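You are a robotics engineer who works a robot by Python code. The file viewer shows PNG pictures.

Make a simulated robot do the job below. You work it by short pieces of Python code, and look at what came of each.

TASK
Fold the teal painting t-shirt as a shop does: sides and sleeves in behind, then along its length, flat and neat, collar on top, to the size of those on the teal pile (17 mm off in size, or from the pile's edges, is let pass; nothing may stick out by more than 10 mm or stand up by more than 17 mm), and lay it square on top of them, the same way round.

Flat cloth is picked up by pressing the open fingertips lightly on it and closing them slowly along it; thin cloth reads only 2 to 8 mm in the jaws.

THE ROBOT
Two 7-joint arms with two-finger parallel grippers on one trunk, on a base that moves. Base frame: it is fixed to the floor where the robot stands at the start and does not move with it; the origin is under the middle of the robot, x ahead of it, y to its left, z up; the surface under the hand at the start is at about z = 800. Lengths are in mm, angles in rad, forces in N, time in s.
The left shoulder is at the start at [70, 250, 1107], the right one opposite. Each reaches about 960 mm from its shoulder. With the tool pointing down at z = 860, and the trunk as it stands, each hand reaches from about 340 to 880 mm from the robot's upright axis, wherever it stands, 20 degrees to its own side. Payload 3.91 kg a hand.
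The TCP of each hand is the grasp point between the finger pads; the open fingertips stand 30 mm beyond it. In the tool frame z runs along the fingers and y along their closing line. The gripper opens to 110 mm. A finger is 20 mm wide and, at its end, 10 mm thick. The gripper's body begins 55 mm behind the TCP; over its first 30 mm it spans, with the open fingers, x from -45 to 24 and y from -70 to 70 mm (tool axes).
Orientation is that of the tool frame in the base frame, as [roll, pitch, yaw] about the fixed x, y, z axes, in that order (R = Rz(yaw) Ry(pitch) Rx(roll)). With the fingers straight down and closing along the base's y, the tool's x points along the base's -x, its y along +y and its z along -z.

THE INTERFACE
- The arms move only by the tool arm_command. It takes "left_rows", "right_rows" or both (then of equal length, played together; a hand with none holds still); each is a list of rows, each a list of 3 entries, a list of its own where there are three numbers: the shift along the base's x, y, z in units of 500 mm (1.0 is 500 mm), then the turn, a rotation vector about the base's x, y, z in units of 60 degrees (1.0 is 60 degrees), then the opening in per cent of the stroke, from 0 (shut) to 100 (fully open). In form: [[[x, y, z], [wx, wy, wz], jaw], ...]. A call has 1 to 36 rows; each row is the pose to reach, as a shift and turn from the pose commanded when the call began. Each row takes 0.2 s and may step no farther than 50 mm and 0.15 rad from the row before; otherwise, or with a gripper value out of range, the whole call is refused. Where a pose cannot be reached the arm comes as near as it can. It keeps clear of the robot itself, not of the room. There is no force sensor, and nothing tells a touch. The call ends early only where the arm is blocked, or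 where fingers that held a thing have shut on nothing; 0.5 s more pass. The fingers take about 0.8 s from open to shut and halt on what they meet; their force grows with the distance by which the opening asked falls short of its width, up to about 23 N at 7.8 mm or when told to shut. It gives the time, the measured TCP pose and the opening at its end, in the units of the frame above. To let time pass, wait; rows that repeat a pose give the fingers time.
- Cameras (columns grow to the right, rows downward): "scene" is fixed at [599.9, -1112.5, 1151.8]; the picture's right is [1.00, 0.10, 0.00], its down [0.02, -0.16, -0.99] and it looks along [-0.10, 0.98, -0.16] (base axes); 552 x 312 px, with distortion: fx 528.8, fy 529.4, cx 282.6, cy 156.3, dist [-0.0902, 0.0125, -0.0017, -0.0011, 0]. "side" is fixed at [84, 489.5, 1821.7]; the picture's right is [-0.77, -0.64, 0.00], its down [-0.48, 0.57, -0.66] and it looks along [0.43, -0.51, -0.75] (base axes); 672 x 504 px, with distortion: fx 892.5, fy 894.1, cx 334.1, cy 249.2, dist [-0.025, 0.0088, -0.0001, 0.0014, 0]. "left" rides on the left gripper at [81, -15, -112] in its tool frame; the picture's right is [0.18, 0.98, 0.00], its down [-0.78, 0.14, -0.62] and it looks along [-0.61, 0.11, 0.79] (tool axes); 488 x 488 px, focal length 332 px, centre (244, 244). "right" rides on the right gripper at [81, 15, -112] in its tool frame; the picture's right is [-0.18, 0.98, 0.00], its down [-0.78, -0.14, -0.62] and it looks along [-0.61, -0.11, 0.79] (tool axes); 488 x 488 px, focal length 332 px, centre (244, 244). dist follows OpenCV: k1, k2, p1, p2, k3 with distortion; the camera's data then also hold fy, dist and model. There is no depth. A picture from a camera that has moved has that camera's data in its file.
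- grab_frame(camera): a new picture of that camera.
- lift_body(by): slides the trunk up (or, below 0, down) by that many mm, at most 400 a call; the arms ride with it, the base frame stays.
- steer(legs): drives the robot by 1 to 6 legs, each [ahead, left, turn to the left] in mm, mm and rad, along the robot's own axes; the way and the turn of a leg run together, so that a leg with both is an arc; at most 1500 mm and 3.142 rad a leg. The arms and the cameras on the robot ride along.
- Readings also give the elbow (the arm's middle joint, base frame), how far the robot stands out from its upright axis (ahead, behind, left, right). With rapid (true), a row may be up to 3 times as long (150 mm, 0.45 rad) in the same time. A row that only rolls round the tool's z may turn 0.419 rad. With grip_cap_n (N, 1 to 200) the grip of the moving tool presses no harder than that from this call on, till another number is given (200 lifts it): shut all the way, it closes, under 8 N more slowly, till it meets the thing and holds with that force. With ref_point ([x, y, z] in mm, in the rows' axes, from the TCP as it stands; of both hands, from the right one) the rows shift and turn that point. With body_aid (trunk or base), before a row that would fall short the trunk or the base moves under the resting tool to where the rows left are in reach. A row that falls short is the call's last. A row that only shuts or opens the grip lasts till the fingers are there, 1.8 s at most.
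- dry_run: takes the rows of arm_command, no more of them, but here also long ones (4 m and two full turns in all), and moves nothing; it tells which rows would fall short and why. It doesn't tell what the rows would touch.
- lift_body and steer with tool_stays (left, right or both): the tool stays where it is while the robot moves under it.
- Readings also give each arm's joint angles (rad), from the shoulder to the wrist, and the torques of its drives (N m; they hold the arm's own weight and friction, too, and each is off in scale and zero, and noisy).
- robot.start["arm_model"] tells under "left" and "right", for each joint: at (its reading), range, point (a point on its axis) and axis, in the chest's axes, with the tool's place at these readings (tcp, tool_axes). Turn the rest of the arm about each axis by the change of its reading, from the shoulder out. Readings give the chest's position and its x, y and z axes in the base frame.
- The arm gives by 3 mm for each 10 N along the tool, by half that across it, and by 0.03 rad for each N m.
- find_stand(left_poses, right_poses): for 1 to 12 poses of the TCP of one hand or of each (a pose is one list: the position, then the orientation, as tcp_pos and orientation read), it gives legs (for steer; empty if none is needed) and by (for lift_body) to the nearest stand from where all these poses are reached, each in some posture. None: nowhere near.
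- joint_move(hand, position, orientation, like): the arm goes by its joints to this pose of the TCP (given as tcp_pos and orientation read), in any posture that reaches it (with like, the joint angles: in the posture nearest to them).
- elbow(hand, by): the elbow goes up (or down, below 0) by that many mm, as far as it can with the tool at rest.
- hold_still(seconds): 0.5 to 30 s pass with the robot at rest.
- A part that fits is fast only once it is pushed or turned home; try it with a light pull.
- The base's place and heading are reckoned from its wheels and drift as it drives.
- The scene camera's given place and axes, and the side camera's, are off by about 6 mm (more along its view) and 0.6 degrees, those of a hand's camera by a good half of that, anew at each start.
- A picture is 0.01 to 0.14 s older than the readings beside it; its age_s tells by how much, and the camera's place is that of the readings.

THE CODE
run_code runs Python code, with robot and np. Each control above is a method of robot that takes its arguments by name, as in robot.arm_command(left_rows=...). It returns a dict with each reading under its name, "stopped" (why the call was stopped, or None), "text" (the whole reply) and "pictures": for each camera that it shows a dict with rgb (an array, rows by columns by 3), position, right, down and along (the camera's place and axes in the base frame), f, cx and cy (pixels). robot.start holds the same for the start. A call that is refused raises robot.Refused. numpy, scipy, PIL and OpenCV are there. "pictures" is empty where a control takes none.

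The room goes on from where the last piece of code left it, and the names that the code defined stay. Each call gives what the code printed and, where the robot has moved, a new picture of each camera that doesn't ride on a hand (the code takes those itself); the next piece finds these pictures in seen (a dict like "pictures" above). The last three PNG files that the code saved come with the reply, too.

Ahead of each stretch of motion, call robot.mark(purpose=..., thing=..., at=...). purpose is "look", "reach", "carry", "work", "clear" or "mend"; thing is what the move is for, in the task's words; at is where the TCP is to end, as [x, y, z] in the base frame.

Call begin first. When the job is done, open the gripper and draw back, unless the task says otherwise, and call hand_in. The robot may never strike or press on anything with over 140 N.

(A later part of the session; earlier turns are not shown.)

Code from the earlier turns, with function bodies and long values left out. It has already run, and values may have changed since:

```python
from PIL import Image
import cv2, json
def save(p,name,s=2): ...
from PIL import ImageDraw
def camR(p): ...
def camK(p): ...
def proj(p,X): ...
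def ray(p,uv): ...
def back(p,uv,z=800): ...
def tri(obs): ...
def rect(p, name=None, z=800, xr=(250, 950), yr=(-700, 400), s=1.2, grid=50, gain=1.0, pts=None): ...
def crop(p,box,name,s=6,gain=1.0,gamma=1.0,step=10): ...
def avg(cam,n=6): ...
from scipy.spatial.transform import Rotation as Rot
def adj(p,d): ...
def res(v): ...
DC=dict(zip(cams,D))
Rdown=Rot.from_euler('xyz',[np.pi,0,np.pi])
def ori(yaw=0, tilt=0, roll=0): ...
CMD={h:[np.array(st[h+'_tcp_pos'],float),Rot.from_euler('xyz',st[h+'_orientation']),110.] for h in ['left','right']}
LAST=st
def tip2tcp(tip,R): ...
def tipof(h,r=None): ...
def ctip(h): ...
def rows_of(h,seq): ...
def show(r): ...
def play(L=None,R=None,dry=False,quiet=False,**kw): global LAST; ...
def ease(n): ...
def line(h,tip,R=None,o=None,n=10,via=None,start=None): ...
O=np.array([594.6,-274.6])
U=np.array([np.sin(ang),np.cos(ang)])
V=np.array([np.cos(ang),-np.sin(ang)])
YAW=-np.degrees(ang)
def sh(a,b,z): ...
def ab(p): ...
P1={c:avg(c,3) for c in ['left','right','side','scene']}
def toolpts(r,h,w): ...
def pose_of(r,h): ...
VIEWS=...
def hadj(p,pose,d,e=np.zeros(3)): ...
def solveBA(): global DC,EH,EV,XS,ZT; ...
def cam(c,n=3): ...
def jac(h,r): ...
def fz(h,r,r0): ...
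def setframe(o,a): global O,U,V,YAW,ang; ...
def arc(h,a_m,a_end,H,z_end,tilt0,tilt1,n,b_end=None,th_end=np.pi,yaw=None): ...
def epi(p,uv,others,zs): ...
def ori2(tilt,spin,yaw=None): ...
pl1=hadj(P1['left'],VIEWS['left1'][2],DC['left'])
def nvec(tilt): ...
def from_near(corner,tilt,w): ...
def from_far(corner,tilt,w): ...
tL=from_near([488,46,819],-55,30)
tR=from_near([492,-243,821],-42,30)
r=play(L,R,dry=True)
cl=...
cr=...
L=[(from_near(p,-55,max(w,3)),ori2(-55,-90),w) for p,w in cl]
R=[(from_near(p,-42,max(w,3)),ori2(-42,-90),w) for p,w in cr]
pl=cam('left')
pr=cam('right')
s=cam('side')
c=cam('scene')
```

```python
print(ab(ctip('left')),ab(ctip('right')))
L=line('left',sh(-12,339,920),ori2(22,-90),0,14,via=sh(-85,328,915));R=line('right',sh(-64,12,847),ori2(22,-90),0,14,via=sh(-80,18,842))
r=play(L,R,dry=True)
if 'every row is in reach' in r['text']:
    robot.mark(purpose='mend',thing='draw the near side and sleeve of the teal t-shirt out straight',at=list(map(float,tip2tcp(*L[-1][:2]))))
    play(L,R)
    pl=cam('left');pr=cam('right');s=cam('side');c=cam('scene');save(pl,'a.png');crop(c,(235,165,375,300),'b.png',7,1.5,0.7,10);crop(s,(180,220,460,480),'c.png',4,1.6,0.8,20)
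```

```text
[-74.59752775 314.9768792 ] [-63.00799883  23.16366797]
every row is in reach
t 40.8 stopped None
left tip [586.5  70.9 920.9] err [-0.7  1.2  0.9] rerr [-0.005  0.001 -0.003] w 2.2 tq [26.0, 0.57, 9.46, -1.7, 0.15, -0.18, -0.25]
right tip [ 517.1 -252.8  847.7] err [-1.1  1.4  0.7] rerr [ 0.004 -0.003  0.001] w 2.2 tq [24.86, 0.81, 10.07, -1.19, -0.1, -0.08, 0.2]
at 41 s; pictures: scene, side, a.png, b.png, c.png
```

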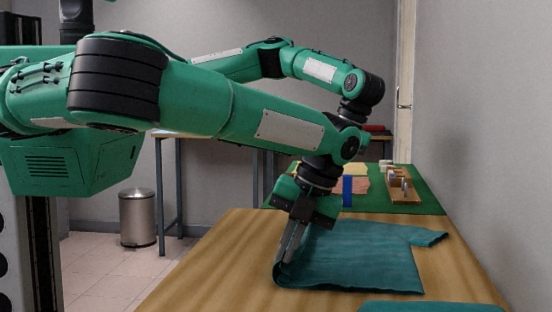

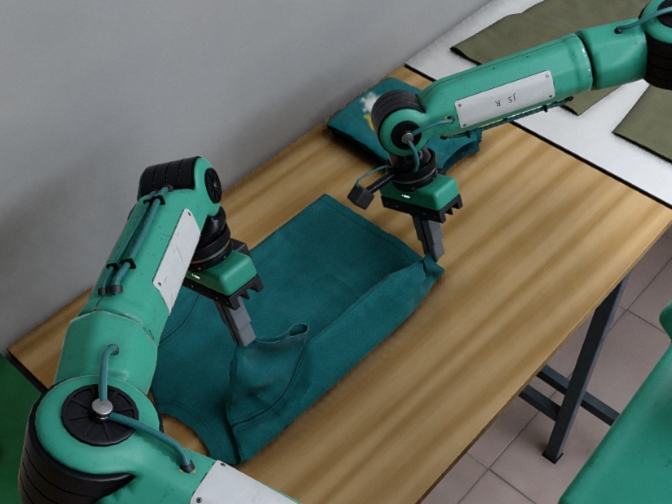

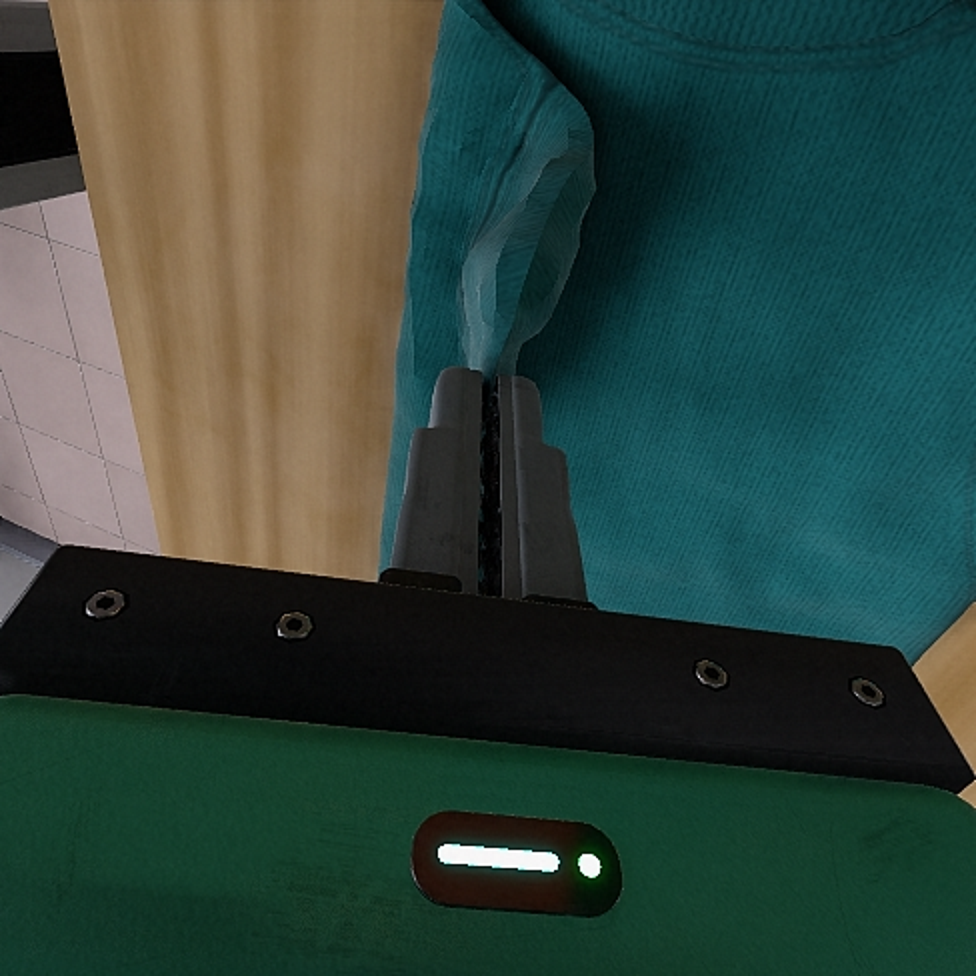

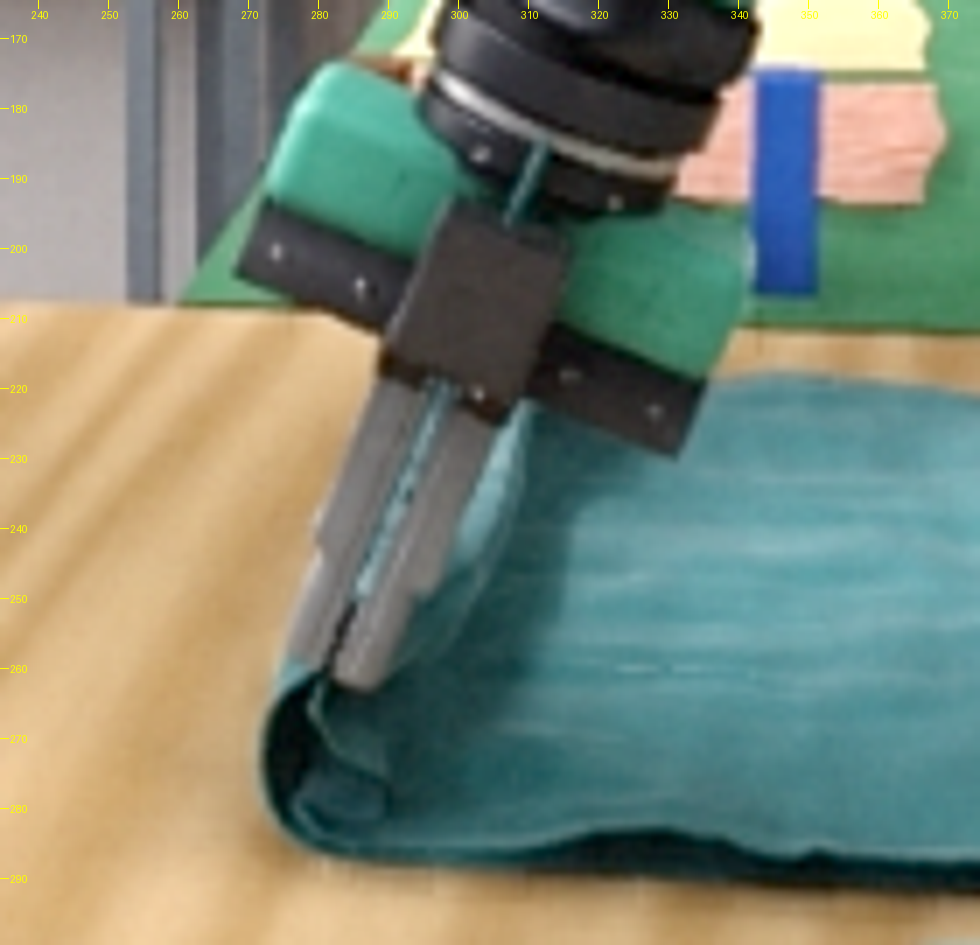

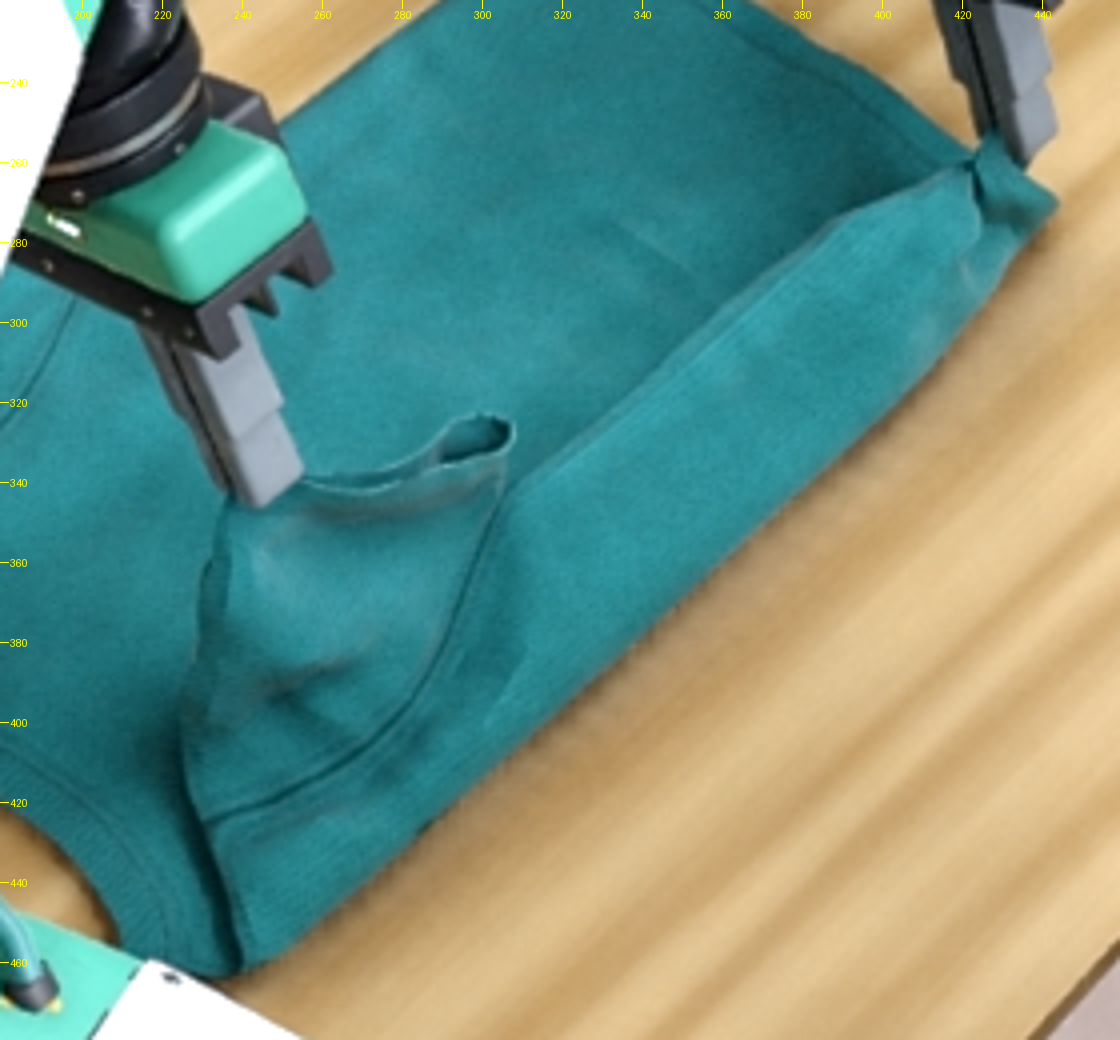

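```python
def rectab(p,name,z=805,ar=(-200,300),br=(-60,500),s=2,gain=1.5,grid=20,lines=(-92,92)):
    W=int((br[1]-br[0])*s);H=int((ar[1]-ar[0])*s)
    cc,rr=np.meshgrid(np.arange(W),np.arange(H));A=ar[1]-rr/s;B=br[1]-cc/s
    X=np.stack([O[0]+A*V[0]+B*U[0],O[1]+A*V[1]+B*U[1],np.full(A.shape,z,float)],-1)
    u=proj(p,X).astype(np.float32);im=cv2.remap(p['rgb'],u[...,0],u[...,1],cv2.INTER_CUBIC)
    I=Image.fromarray(np.clip(im.astype(float)*gain,0,255).astype(np.uint8));d=ImageDraw.Draw(I,'RGBA')
    for a in range(int(np.ceil(ar[0]/grid)*grid),int(ar[1])+1,grid):
        d.line([(0,(ar[1]-a)*s),(W,(ar[1]-a)*s)],fill=(255,255,255,35));d.text((2,(ar[1]-a)*s-5),str(a),fill=(255,255,0,255))
    for b in range(int(np.ceil(br[0]/grid)*grid),int(br[1])+1,grid):
        d.line([((br[1]-b)*s,0),((br[1]-b)*s,H)],fill=(255,255,255,35));d.text(((br[1]-b)*s-8,2),str(b),fill=(255,255,0,255))
    for a in lines:d.line([(0,(ar[1]-a)*s),(W,(ar[1]-a)*s)],fill=(255,0,0,130))
    I.save(name)
rectab(s,'a.png',ar=(-140,290),s=2.2);save(pr,'b.png')
```

```text
at 41 s; pictures: a.png, b.png
```

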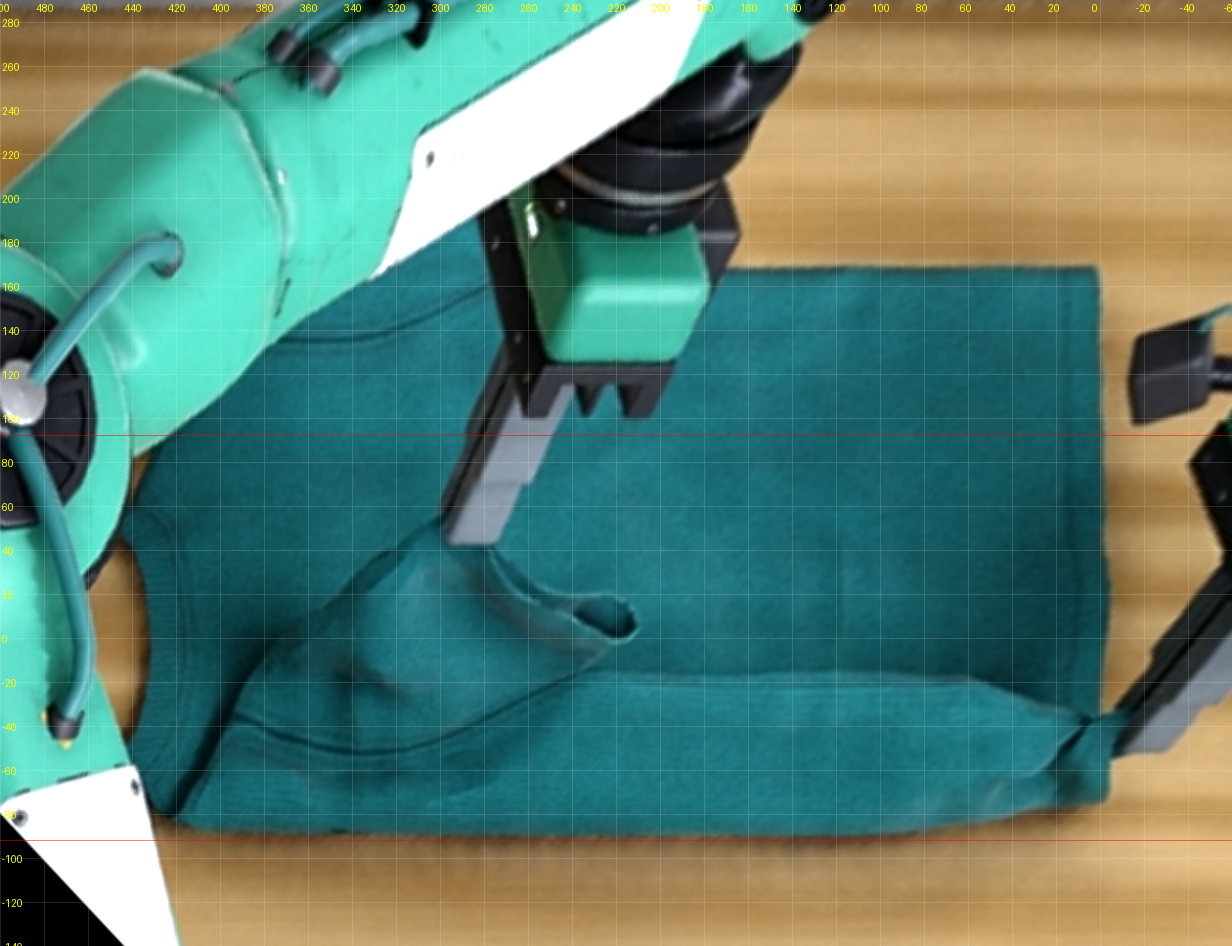

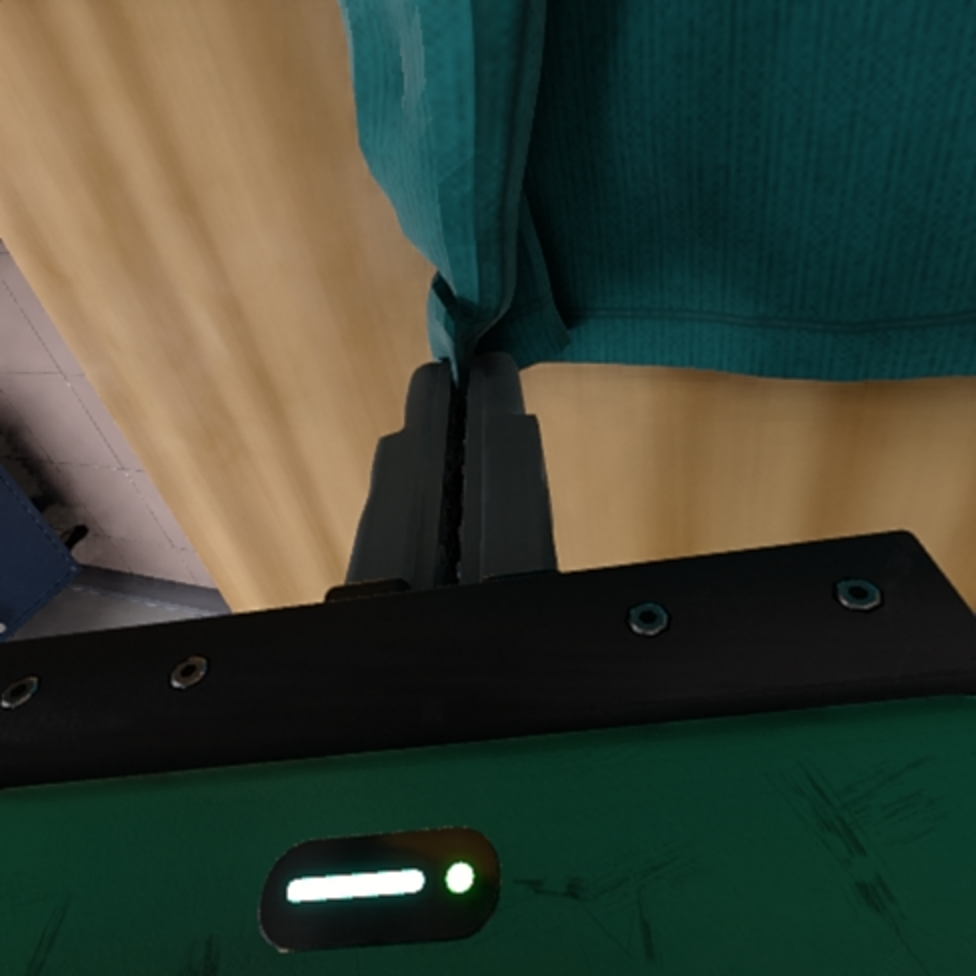

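```python
L=line('left',sh(42,342,820),ori2(42,-90),0,11,via=sh(26,342,875));R=line('right',sh(-54,6,815),ori2(50,-90),0,11,via=sh(-62,6,830))
r=play(L,R,dry=True)
if 'every row is in reach' in r['text']:
    robot.mark(purpose='work',thing='lay the near side and sleeve of the teal t-shirt flat',at=list(map(float,tip2tcp(*L[-1][:2]))))
    play(L,R)
    pl=cam('left');pr=cam('right');s=cam('side');c=cam('scene');save(pr,'a.png');crop(c,(235,195,375,300),'b.png',8,1.5,0.7,10);rectab(s,'c.png',ar=(-140,200),s=2.2)
```

```text
every row is in reach
t 43.5 stopped None
left tip [641.   70.8 820.6] err [-0.2  1.   0.6] rerr [-0.003 -0.001  0.003] w 2.2 tq [29.56, 1.48, 6.17, -1.51, 0.21, -0.43, -0.07]
right tip [ 527.7 -259.9  815.9] err [-0.2  0.8  0.9] rerr [ 0.002 -0.     0.001] w 2.2 tq [28.49, 2.31, 8.48, -1.23, -0.04, 0.23, 0.21]
at 44 s; pictures: scene, side, a.png, b.png, c.png
```

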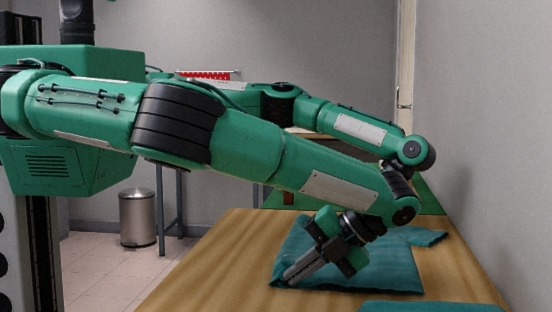

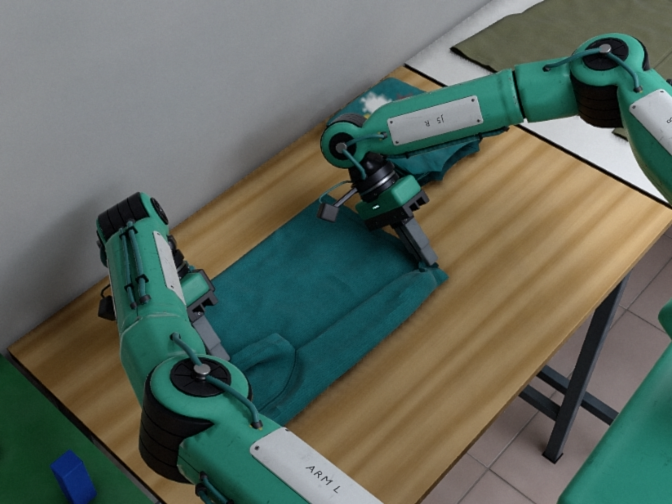

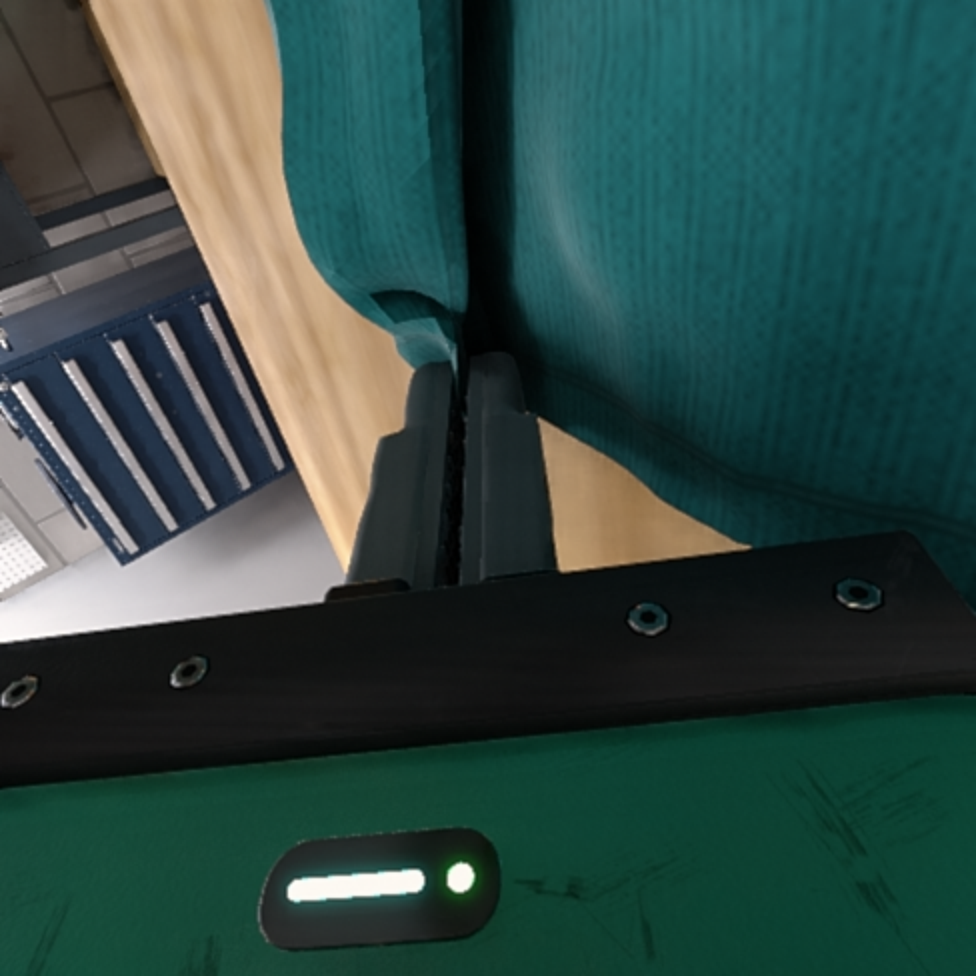

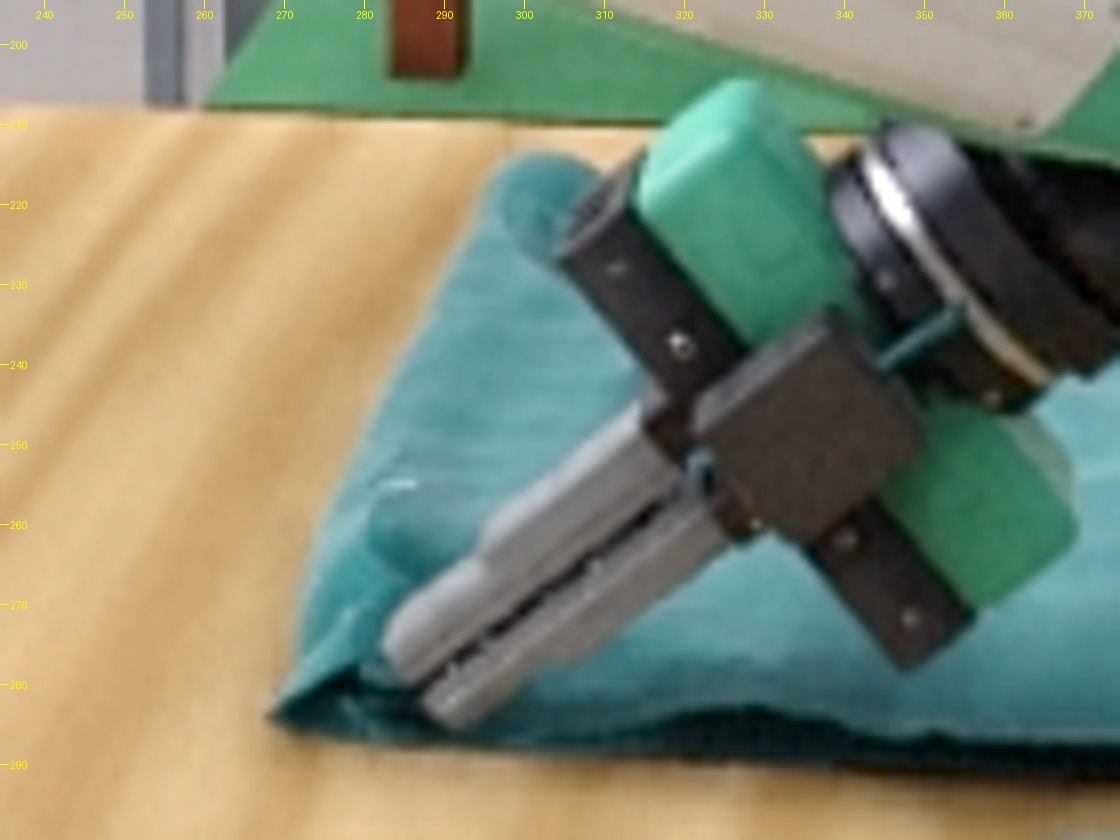

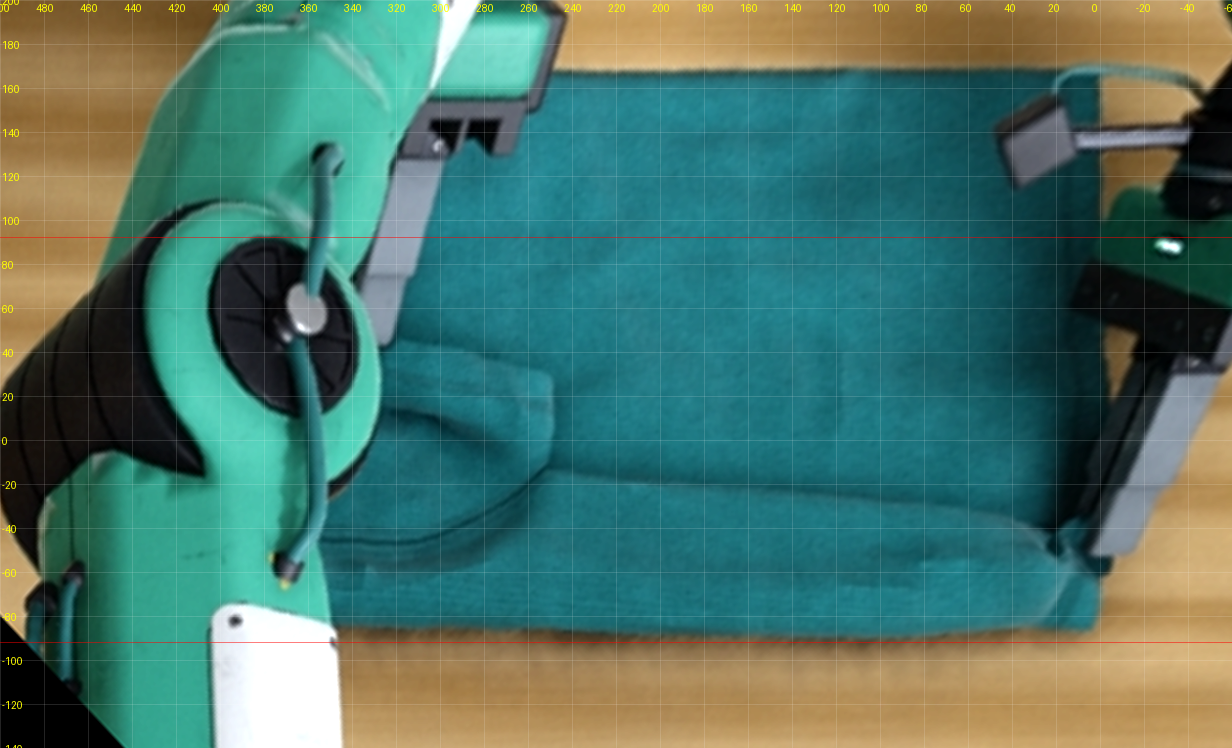

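```python
def release(h,tilt,spin,sgn,w=16,slide=32,rise=80,fwd=30,tilt_end=None,n=5):
    # sgn=+1: slide out towards +V (the far finger is the lower one); -1 the reverse
    p=ctip(h);low=p+sgn*nvec(tilt)*2;d=np.r_[V,0]*sgn;out=[]
    def ctr(c,w):return c-sgn*nvec(tilt)*(w/2+0.9)
    for k,(ww,sl,up) in enumerate([(8,0,0),(w,1,0),(w,slide*0.25,0.5),(w,slide*0.6,2),(w,slide,6)]):
        out.append((ctr(low+d*sl+[0,0,up],ww),ori2(tilt,spin),ww))
    e=out[-1][0]+d*fwd+[0,0,rise]
    out+=line(h,e,ori2(tilt*0.4 if tilt_end is None else tilt_end,spin),30,n,start=out[-1])
    return out
L=release('left',42,-90,1,fwd=10,tilt_end=10);R=release('right',50,-90,1,fwd=70,tilt_end=15)
r=play(L,R,dry=True)
if 'every row is in reach' in r['text']:
    robot.mark(purpose='clear',thing='let go of the near side of the teal t-shirt',at=list(map(float,tip2tcp(*L[-1][:2]))))
    play(L,R)
    pl=cam('left');pr=cam('right');s=cam('side');c=cam('scene');save(pl,'a.png');save(pr,'b.png');crop(c,(255,195,455,300),'c.png',6,1.5,0.7,10)
```

```text
left hand would fall short: row 5 (row 5: joint 3, 6 at its end (1 is at the shoulder); short by 6.0 mm and 0.0 rad; another posture of the arm reaches the last pose; with body_aid the robot looks for a place from which the rows are in reach)
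at 44 s; pictures: scene, side
```

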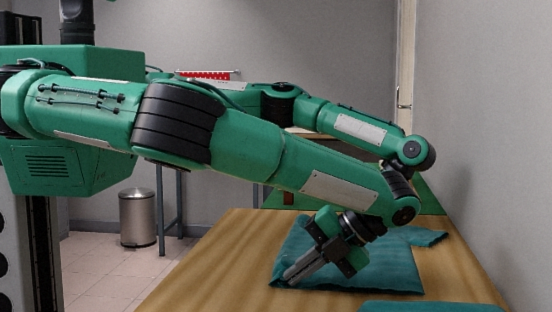

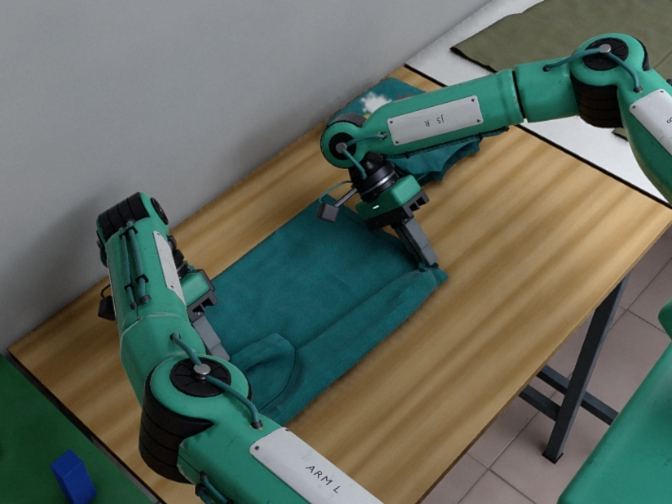

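```python
def release(h,tilt,spin,sgn,w=16,slide=32,rise=80,fwd=30,tilt_end=None,n=5,dt=0):
    p=ctip(h);low=p+sgn*nvec(tilt)*2;d=np.r_[V,0]*sgn;out=[]
    for k,(ww,f,up) in enumerate([(8,0,0),(w,0.03,0),(w,0.25,0.5),(w,0.6,2),(w,1,6)]):
        t=tilt+dt*f
        out.append((low+d*slide*f+[0,0,up]-sgn*nvec(t)*(ww/2+0.9),ori2(t,spin),ww))
    e=out[-1][0]+d*fwd+[0,0,rise]
    out+=line(h,e,ori2(tilt*0.4 if tilt_end is None else tilt_end,spin),30,n,start=out[-1])
    return out
L=release('left',42,-90,1,fwd=10,tilt_end=8,dt=-8);R=release('right',50,-90,1,fwd=70,tilt_end=18)
r=play(L,R,dry=True)
if 'every row is in reach' in r['text']:
    robot.mark(purpose='clear',thing='let go of the near side of the teal t-shirt',at=list(map(float,tip2tcp(*L[-1][:2]))))
    play(L,R)
    pl=cam('left');pr=cam('right');s=cam('side');c=cam('scene');save(pl,'a.png');save(pr,'b.png');crop(c,(255,195,455,300),'c.png',6,1.5,0.7,10)
```

```text
every row is in reach
t 46.7 stopped None
left tip [676.4  68.9 910.6] err [-0.9  0.9  1. ] rerr [0.    0.005 0.001] w 28.1 tq [26.98, 0.66, 9.18, -2.75, 0.03, -0.17, -0.16]
right tip [ 623.3 -265.2  906.4] err [-2.1  0.6  0.1] rerr [ 0.002 -0.001 -0.001] w 30.3 tq [28.53, 0.13, 9.86, -2.89, -0.15, -0.07, 0.17]
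at 47 s; pictures: scene, side, a.png, b.png, c.png
```

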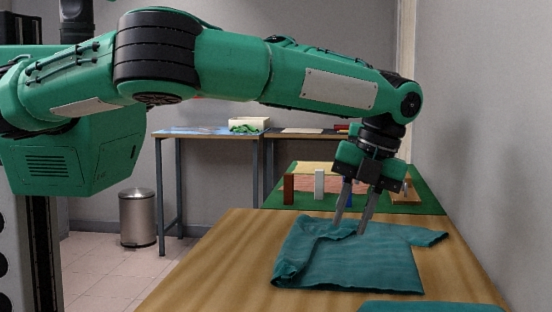

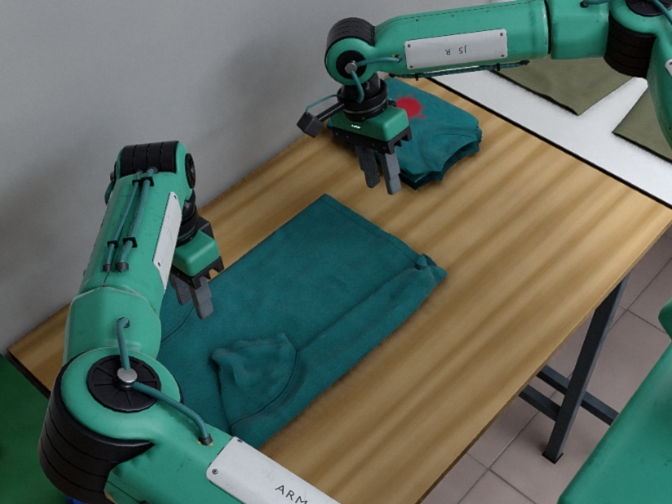

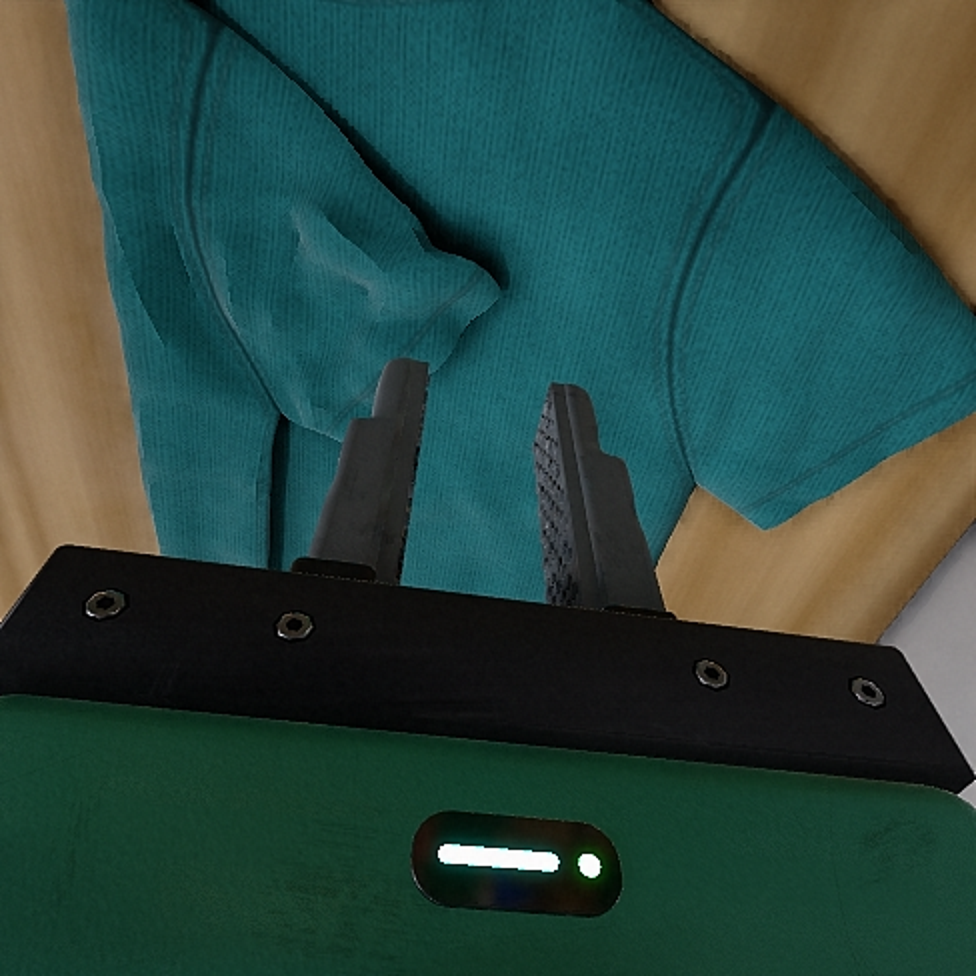

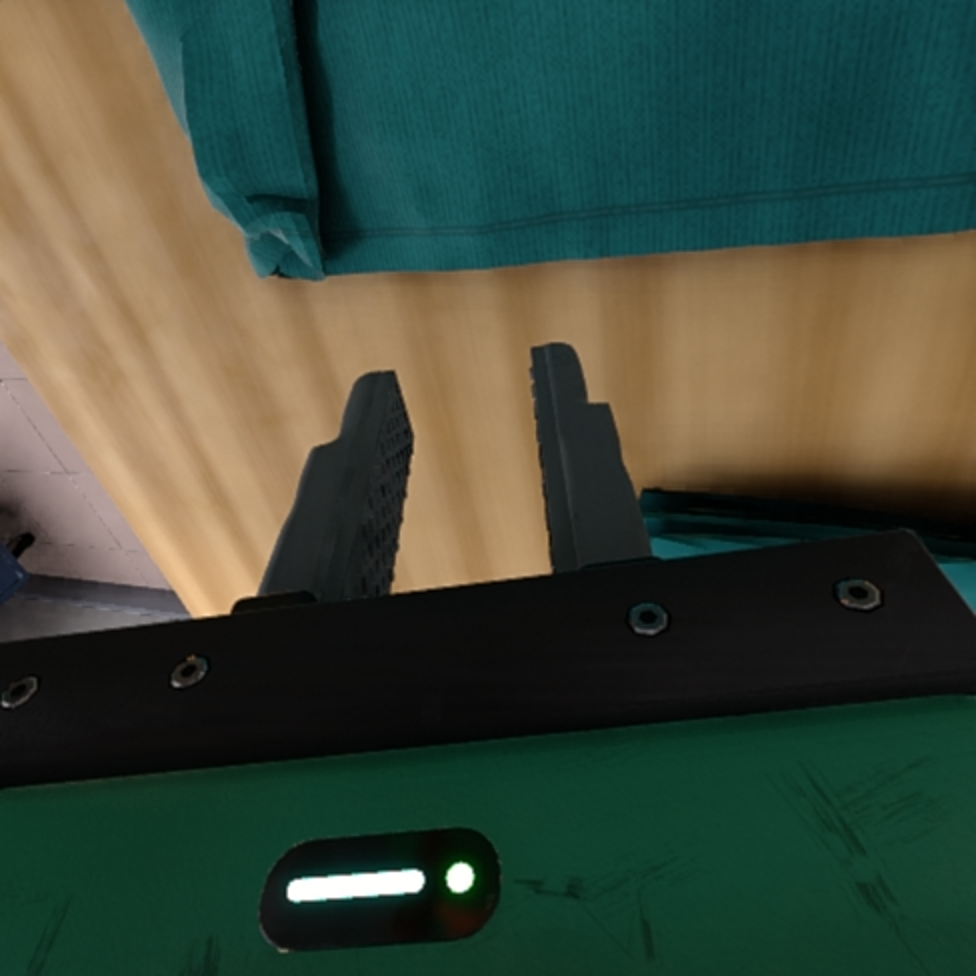

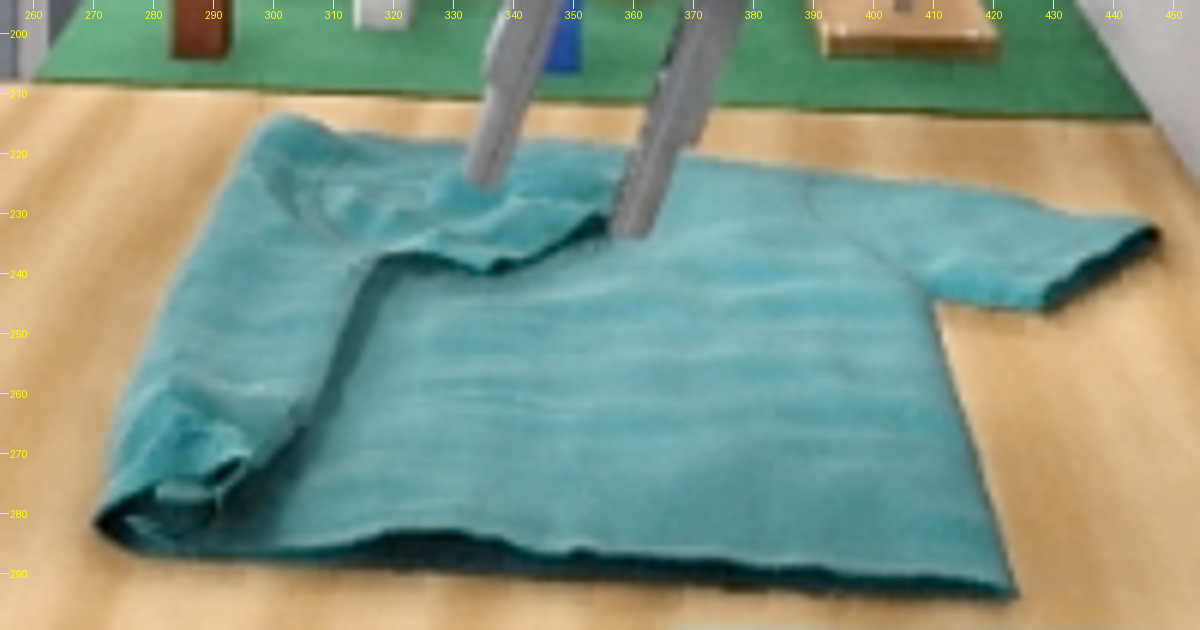

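```python
rectab(s,'a.png',ar=(-140,290),s=2.2)
def ori3(yaw,lean_b,lean_a,spin):
    # lean_b>0: wrist towards +U (collar); lean_a>0: wrist towards +V
    return Rot.from_euler('z',yaw,degrees=True)*Rot.from_euler('x',-lean_b,degrees=True)*Rot.from_euler('y',lean_a,degrees=True)*Rot.from_euler('z',spin,degrees=True)*Rdown
def tobase(seq,base):
    Rb=Rot.from_euler('z',-base[2],degrees=True);o=np.array([base[0],base[1],base[3] if len(base)>3 else 0.])
    return [(Rb.apply(np.array(p,float)-o),Rb*R,w) for p,R,w in seq]
def test(o,yaw,base):
    a=np.radians(-yaw);u=np.array([np.sin(a),np.cos(a)]);v=np.array([np.cos(a),-np.sin(a)])
    f=lambda A,B,z:np.r_[np.array(o)+A*v+B*u,z]
    L=[(f(-90,330,950),ori3(yaw,0,0,-45),30),(f(-68,100,950),ori3(yaw,0,-10,0),30)];R=[(f(68,0,950),ori3(yaw,0,0,-135),30),(f(68,10,950),ori3(yaw,0,10,-178),30)]
    for B,z,lb in [(10,803,0),(100,930,5),(212,1000,15),(340,940,35),(410,825,45),(430,815,50),(350,950,25),(220,1050,0)]:
        L.append((f(-68,B,z),ori3(yaw,lb,-10,0),30));R.append((f(68,B,z),ori3(yaw,lb,10,-178),30))
    print(o,yaw,base,end=': ');play(tobase(L,base),tobase(R,base),dry=True)
for o,yaw,base in [((520,-340),-3,(0,0,0)),((520,-340),-3,(0,60,0)),((520,-340),-3,(0,0,20)),((470,-340),-15,(0,0,0)),((470,-340),-15,(0,0,15)),((470,-340),-15,(0,-80,15))]:
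    test(o,yaw,base)
```

```text
(520, -340) -3 (0, 0, 0): left hand would fall short: row 3 (row 3: joint 2 at its end (1 is at the shoulder); short by 44.0 mm and 0.0 rad; another posture of the arm reaches the last pose; with body_aid the robot looks for a place from which the rows are in reach)
right hand would fall short: row 7, 8, 9 (row 7: joint 2, 6 at its end (1 is at the shoulder); short by 18.0 mm and 0.017 rad; another posture of the arm reaches the last pose; with body_aid the robot looks for a place from which the rows are in reach)
(520, -340) -3 (0, 60, 0): left hand would fall short: row 3, 4 (row 3: joint 2 at its end (1 is at the shoulder); short by 161.0 mm and 0.0 rad; another posture of the arm reaches the last pose; with body_aid the robot looks for a place from which the rows are in reach)
(520, -340) -3 (0, 0, 20): left hand would fall short: row 2, 3, 4, 5 (row 2: joint 2 at its end (1 is at the shoulder); short by 76.0 mm and 0.262 rad; another posture of the arm reaches the last pose; with body_aid the robot looks for a place from which the rows are in reach)
(470, -340) -15 (0, 0, 0): left hand would fall short: row 3 (row 3: the arm would meet the robot's body; short by 12.0 mm and 0.0 rad; another posture of the arm reaches the last pose; with body_aid the robot looks for a place from which the rows are in reach)
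right hand would fall short: row 7, 8, 9 (row 7: joint 2, 6 at its end (1 is at the shoulder); short by 36.0 mm and 0.052 rad; another posture of the arm reaches the last pose; with body_aid the robot looks for a place from which the rows are in reach)
(470, -340) -15 (0, 0, 15): left hand would fall short: row 2, 3, 4 (row 2: joint 2 at its end (1 is at the shoulder); short by 28.0 mm and 0.105 rad; another posture of the arm reaches the last pose; with body_aid the robot looks for a place from which the rows are in reach)
(470, -340) -15 (0, -80, 15): left hand would fall short: row 3, 4 (row 3: joint 2 at its end (1 is at the shoulder); short by 61.0 mm and 0.0 rad; another posture of the arm reaches the last pose; with body_aid the robot looks for a place from which the rows are in reach)
right hand would fall short: row 8 (row 8: joint 3, 6 at its end (1 is at the shoulder); short by 26.0 mm and 0.087 rad; another posture of the arm reaches the last pose; with body_aid the robot looks for a place from which the rows are in reach)
at 47 s; pictures: scene, side, a.png
```

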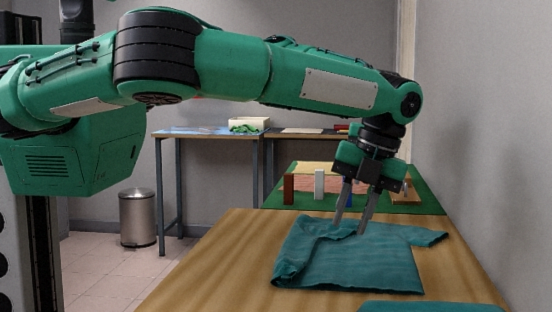

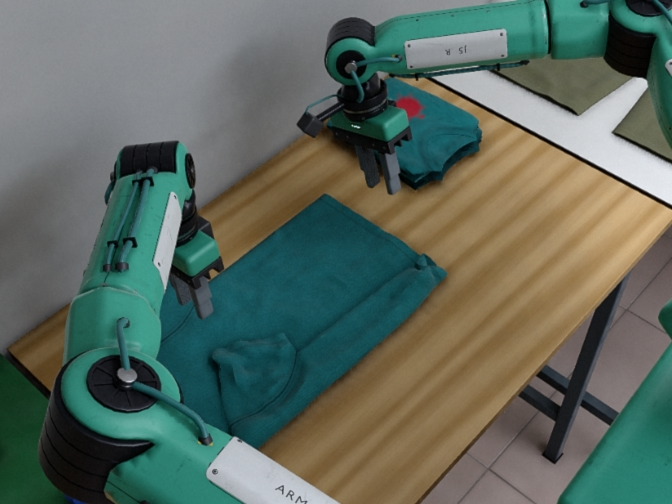

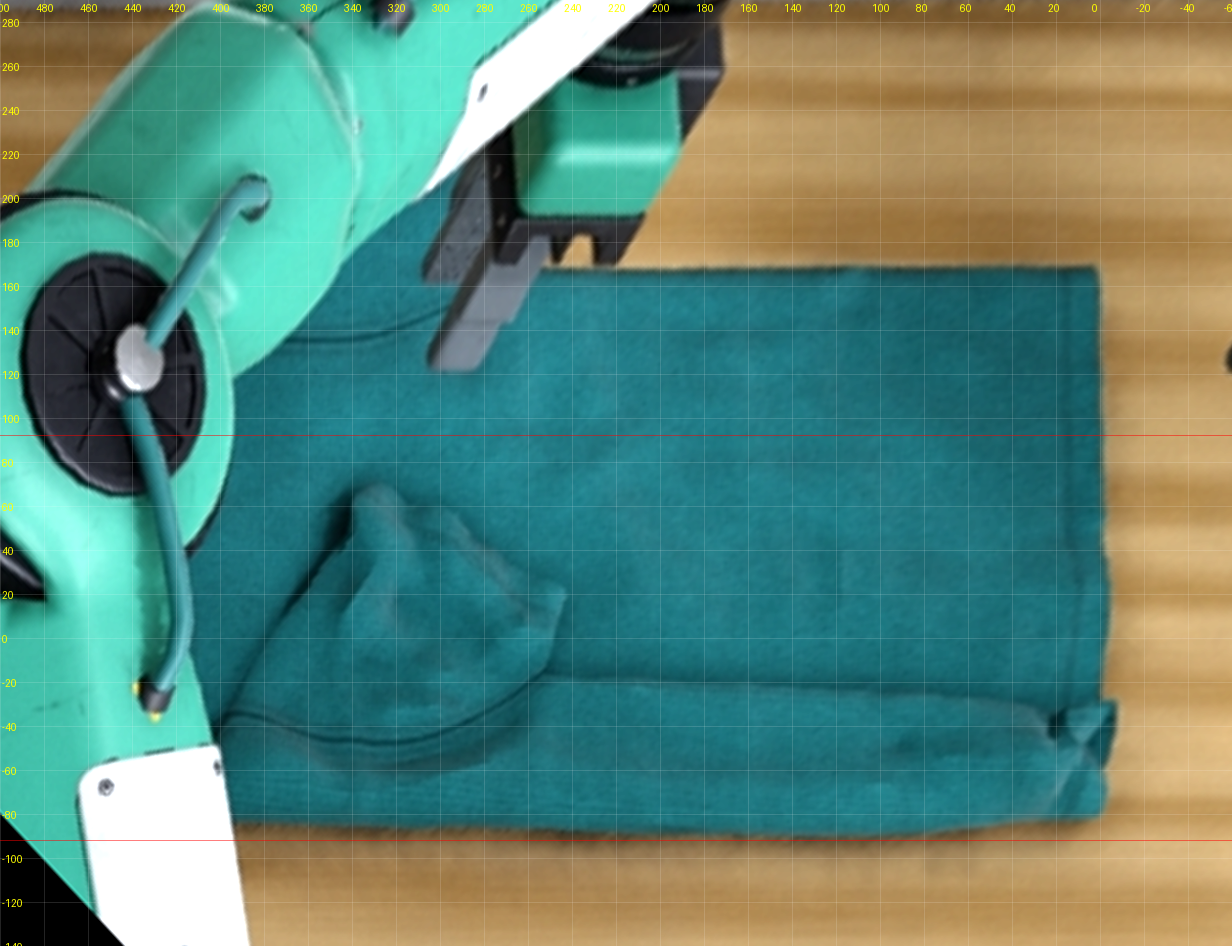

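```python
import time,re
def test(o,yaw,base,verbose=False):
    a=np.radians(-yaw);u=np.array([np.sin(a),np.cos(a)]);v=np.array([np.cos(a),-np.sin(a)])
    f=lambda A,B,z:np.r_[np.array(o)+A*v+B*u,z]
    L=[(f(-90,330,950),ori3(yaw,0,0,-45),30),(f(-68,100,950),ori3(yaw,0,-10,0),30)];R=[(f(68,0,950),ori3(yaw,0,0,-135),30),(f(68,10,950),ori3(yaw,0,10,-178),30)]
    for B,z,lb in [(10,803,0),(100,930,5),(212,1000,15),(340,940,35),(410,825,45),(435,815,50),(350,950,25),(220,1050,0)]:
        L.append((f(-68,B,z),ori3(yaw,lb,-10,0),30));R.append((f(68,B,z),ori3(yaw,lb,10,-178),30))
    r=robot.dry_run(left_rows=rows_of('left',tobase(L,base)),right_rows=rows_of('right',tobase(R,base)))
    t=r['text']
    if not verbose: t=' | '.join(re.sub(r'; (another|no clear|it does|with body).*','',x).replace(' hand would fall short','').replace(' (1 is at the shoulder)','') for x in t.split('\n'))
    print(o,yaw,base,t)
t0=time.time()
for base in [(0,-70,0),(0,-200,15),(0,-250,25),(0,-300,30),(40,-300,30),(40,-250,25),(60,-350,40),(40,-200,20),(40,-250,25,100),(40,-300,30,100)]:
    test((520,-300),-3,base)
print(time.time()-t0)
```

```text
(520, -300) -3 (0, -70, 0) right: row 6, 7, 8, 9 (row 6: joint 2, 6 at its end; short by 9.0 mm and 0.017 rad
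(520, -300) -3 (0, -200, 15) right: row 6, 7, 8, 9 (row 6: joint 2, 6 at its end; short by 18.0 mm and 0.035 rad
(520, -300) -3 (0, -250, 25) right: row 6, 7, 8, 9 (row 6: joint 3, 6 at its end; short by 8.0 mm and 0.017 rad
(520, -300) -3 (0, -300, 30) right: row 6, 7, 8, 9 (row 6: joint 3, 6 at its end; short by 23.0 mm and 0.052 rad
(520, -300) -3 (40, -300, 30) right: row 6, 7, 8, 9 (row 6: joint 3, 6 at its end; short by 4.0 mm and 0.017 rad
(520, -300) -3 (40, -250, 25) right: row 7, 8, 9 (row 7: joint 2, 3, 6 at its end; short by 115.0 mm and 0.175 rad
(520, -300) -3 (60, -350, 40) right: row 7, 8, 9 (row 7: joint 3, 6 at its end; short by 127.0 mm and 0.192 rad
(520, -300) -3 (40, -200, 20) right: row 7, 8, 9 (row 7: joint 2, 6 at its end; short by 94.0 mm and 0.14 rad
(520, -300) -3 (40, -250, 25, 100) right: row 7, 8, 9 (row 7: joint 2, 6 at its end; short by 116.0 mm and 0.175 rad
(520, -300) -3 (40, -300, 30, 100) right: row 7, 8, 9 (row 7: joint 2, 6 at its end; short by 139.0 mm and 0.192 rad
4.890154600143433
at 47 s; pictures: scene, side
```

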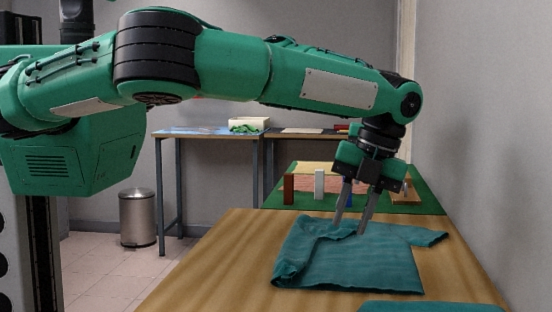

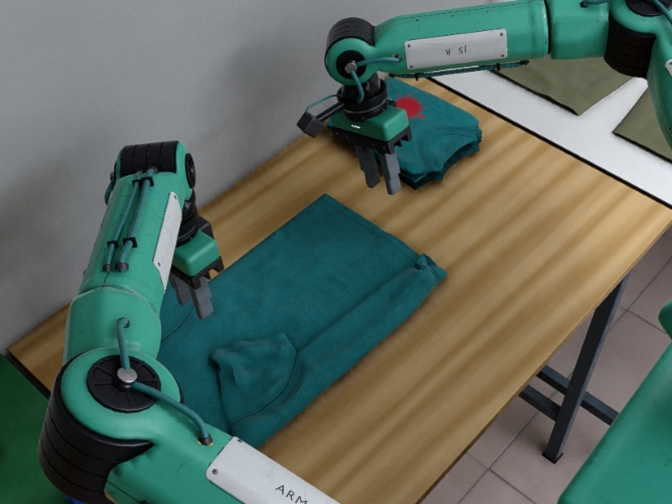

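```python
robot.mark(purpose='reach',thing='folded near side of the teal t-shirt, to draw it off the wall',at=list(map(float,sh(-60,345,838))))
L=line('left',sh(-60,345,812),ori2(0,-90),14,9,via=sh(-55,345,890));R=line('right',sh(-60,42,812),ori2(0,-90),14,9,via=sh(-55,40,890))
r0=play(L,R)
def probe(hands,zs,thr=3.0,r0=None):
    r0=r0 or LAST;act=list(hands);e0={h:(tipof(h)-ctip(h))[2] for h in hands}
    for dz in zs:
        a={h:[(ctip(h)-[0,0,dz],CMD[h][1],CMD[h][2])] for h in act}
        r=play(a.get('left'),a.get('right'),quiet=True)
        for h in list(act):
            f=fz(h,r,r0);e=(tipof(h)-ctip(h))[2]
            print(h,'cmd',ctip(h)[2].round(1),'err',round(e,1),'f',round(f,1))
            if f>thr and e>1.7: act.remove(h)
        if not act:break
probe(['left','right'],[3,2,1.5,1.5,1.5])
pr=cam('right');c=cam('scene');save(pr,'a.png');crop(c,(225,195,455,300),'b.png',5,1.5,0.7,10)
```

```text
t 49.7 stopped None
left tip [538.5  79.2 813. ] err [-1.   1.1  1. ] rerr [0.    0.007 0.003] w 15.2 tq [22.97, 1.63, 10.05, -2.01, -0.06, -0.06, -0.08]
right tip [ 523.  -223.7  812.4] err [-0.8  0.7  0.4] rerr [0.002 0.001 0.003] w 12.2 tq [21.9, -0.54, 9.33, -1.11, -0.33, -0.3, 0.14]
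left cmd 809.0 err 1.1 f 0.5
right cmd 809.0 err 1.2 f -0.3
left cmd 807.0 err 0.9 f 1.0
right cmd 807.0 err 0.8 f 0.1
left cmd 805.5 err 1.1 f 2.3
right cmd 805.5 err 1.7 f 1.8
left cmd 804.0 err 1.5 f 2.1
right cmd 804.0 err 2.5 f 4.7
left cmd 802.5 err 2.6 f 5.8
at 53 s; pictures: scene, side, a.png, b.png
```

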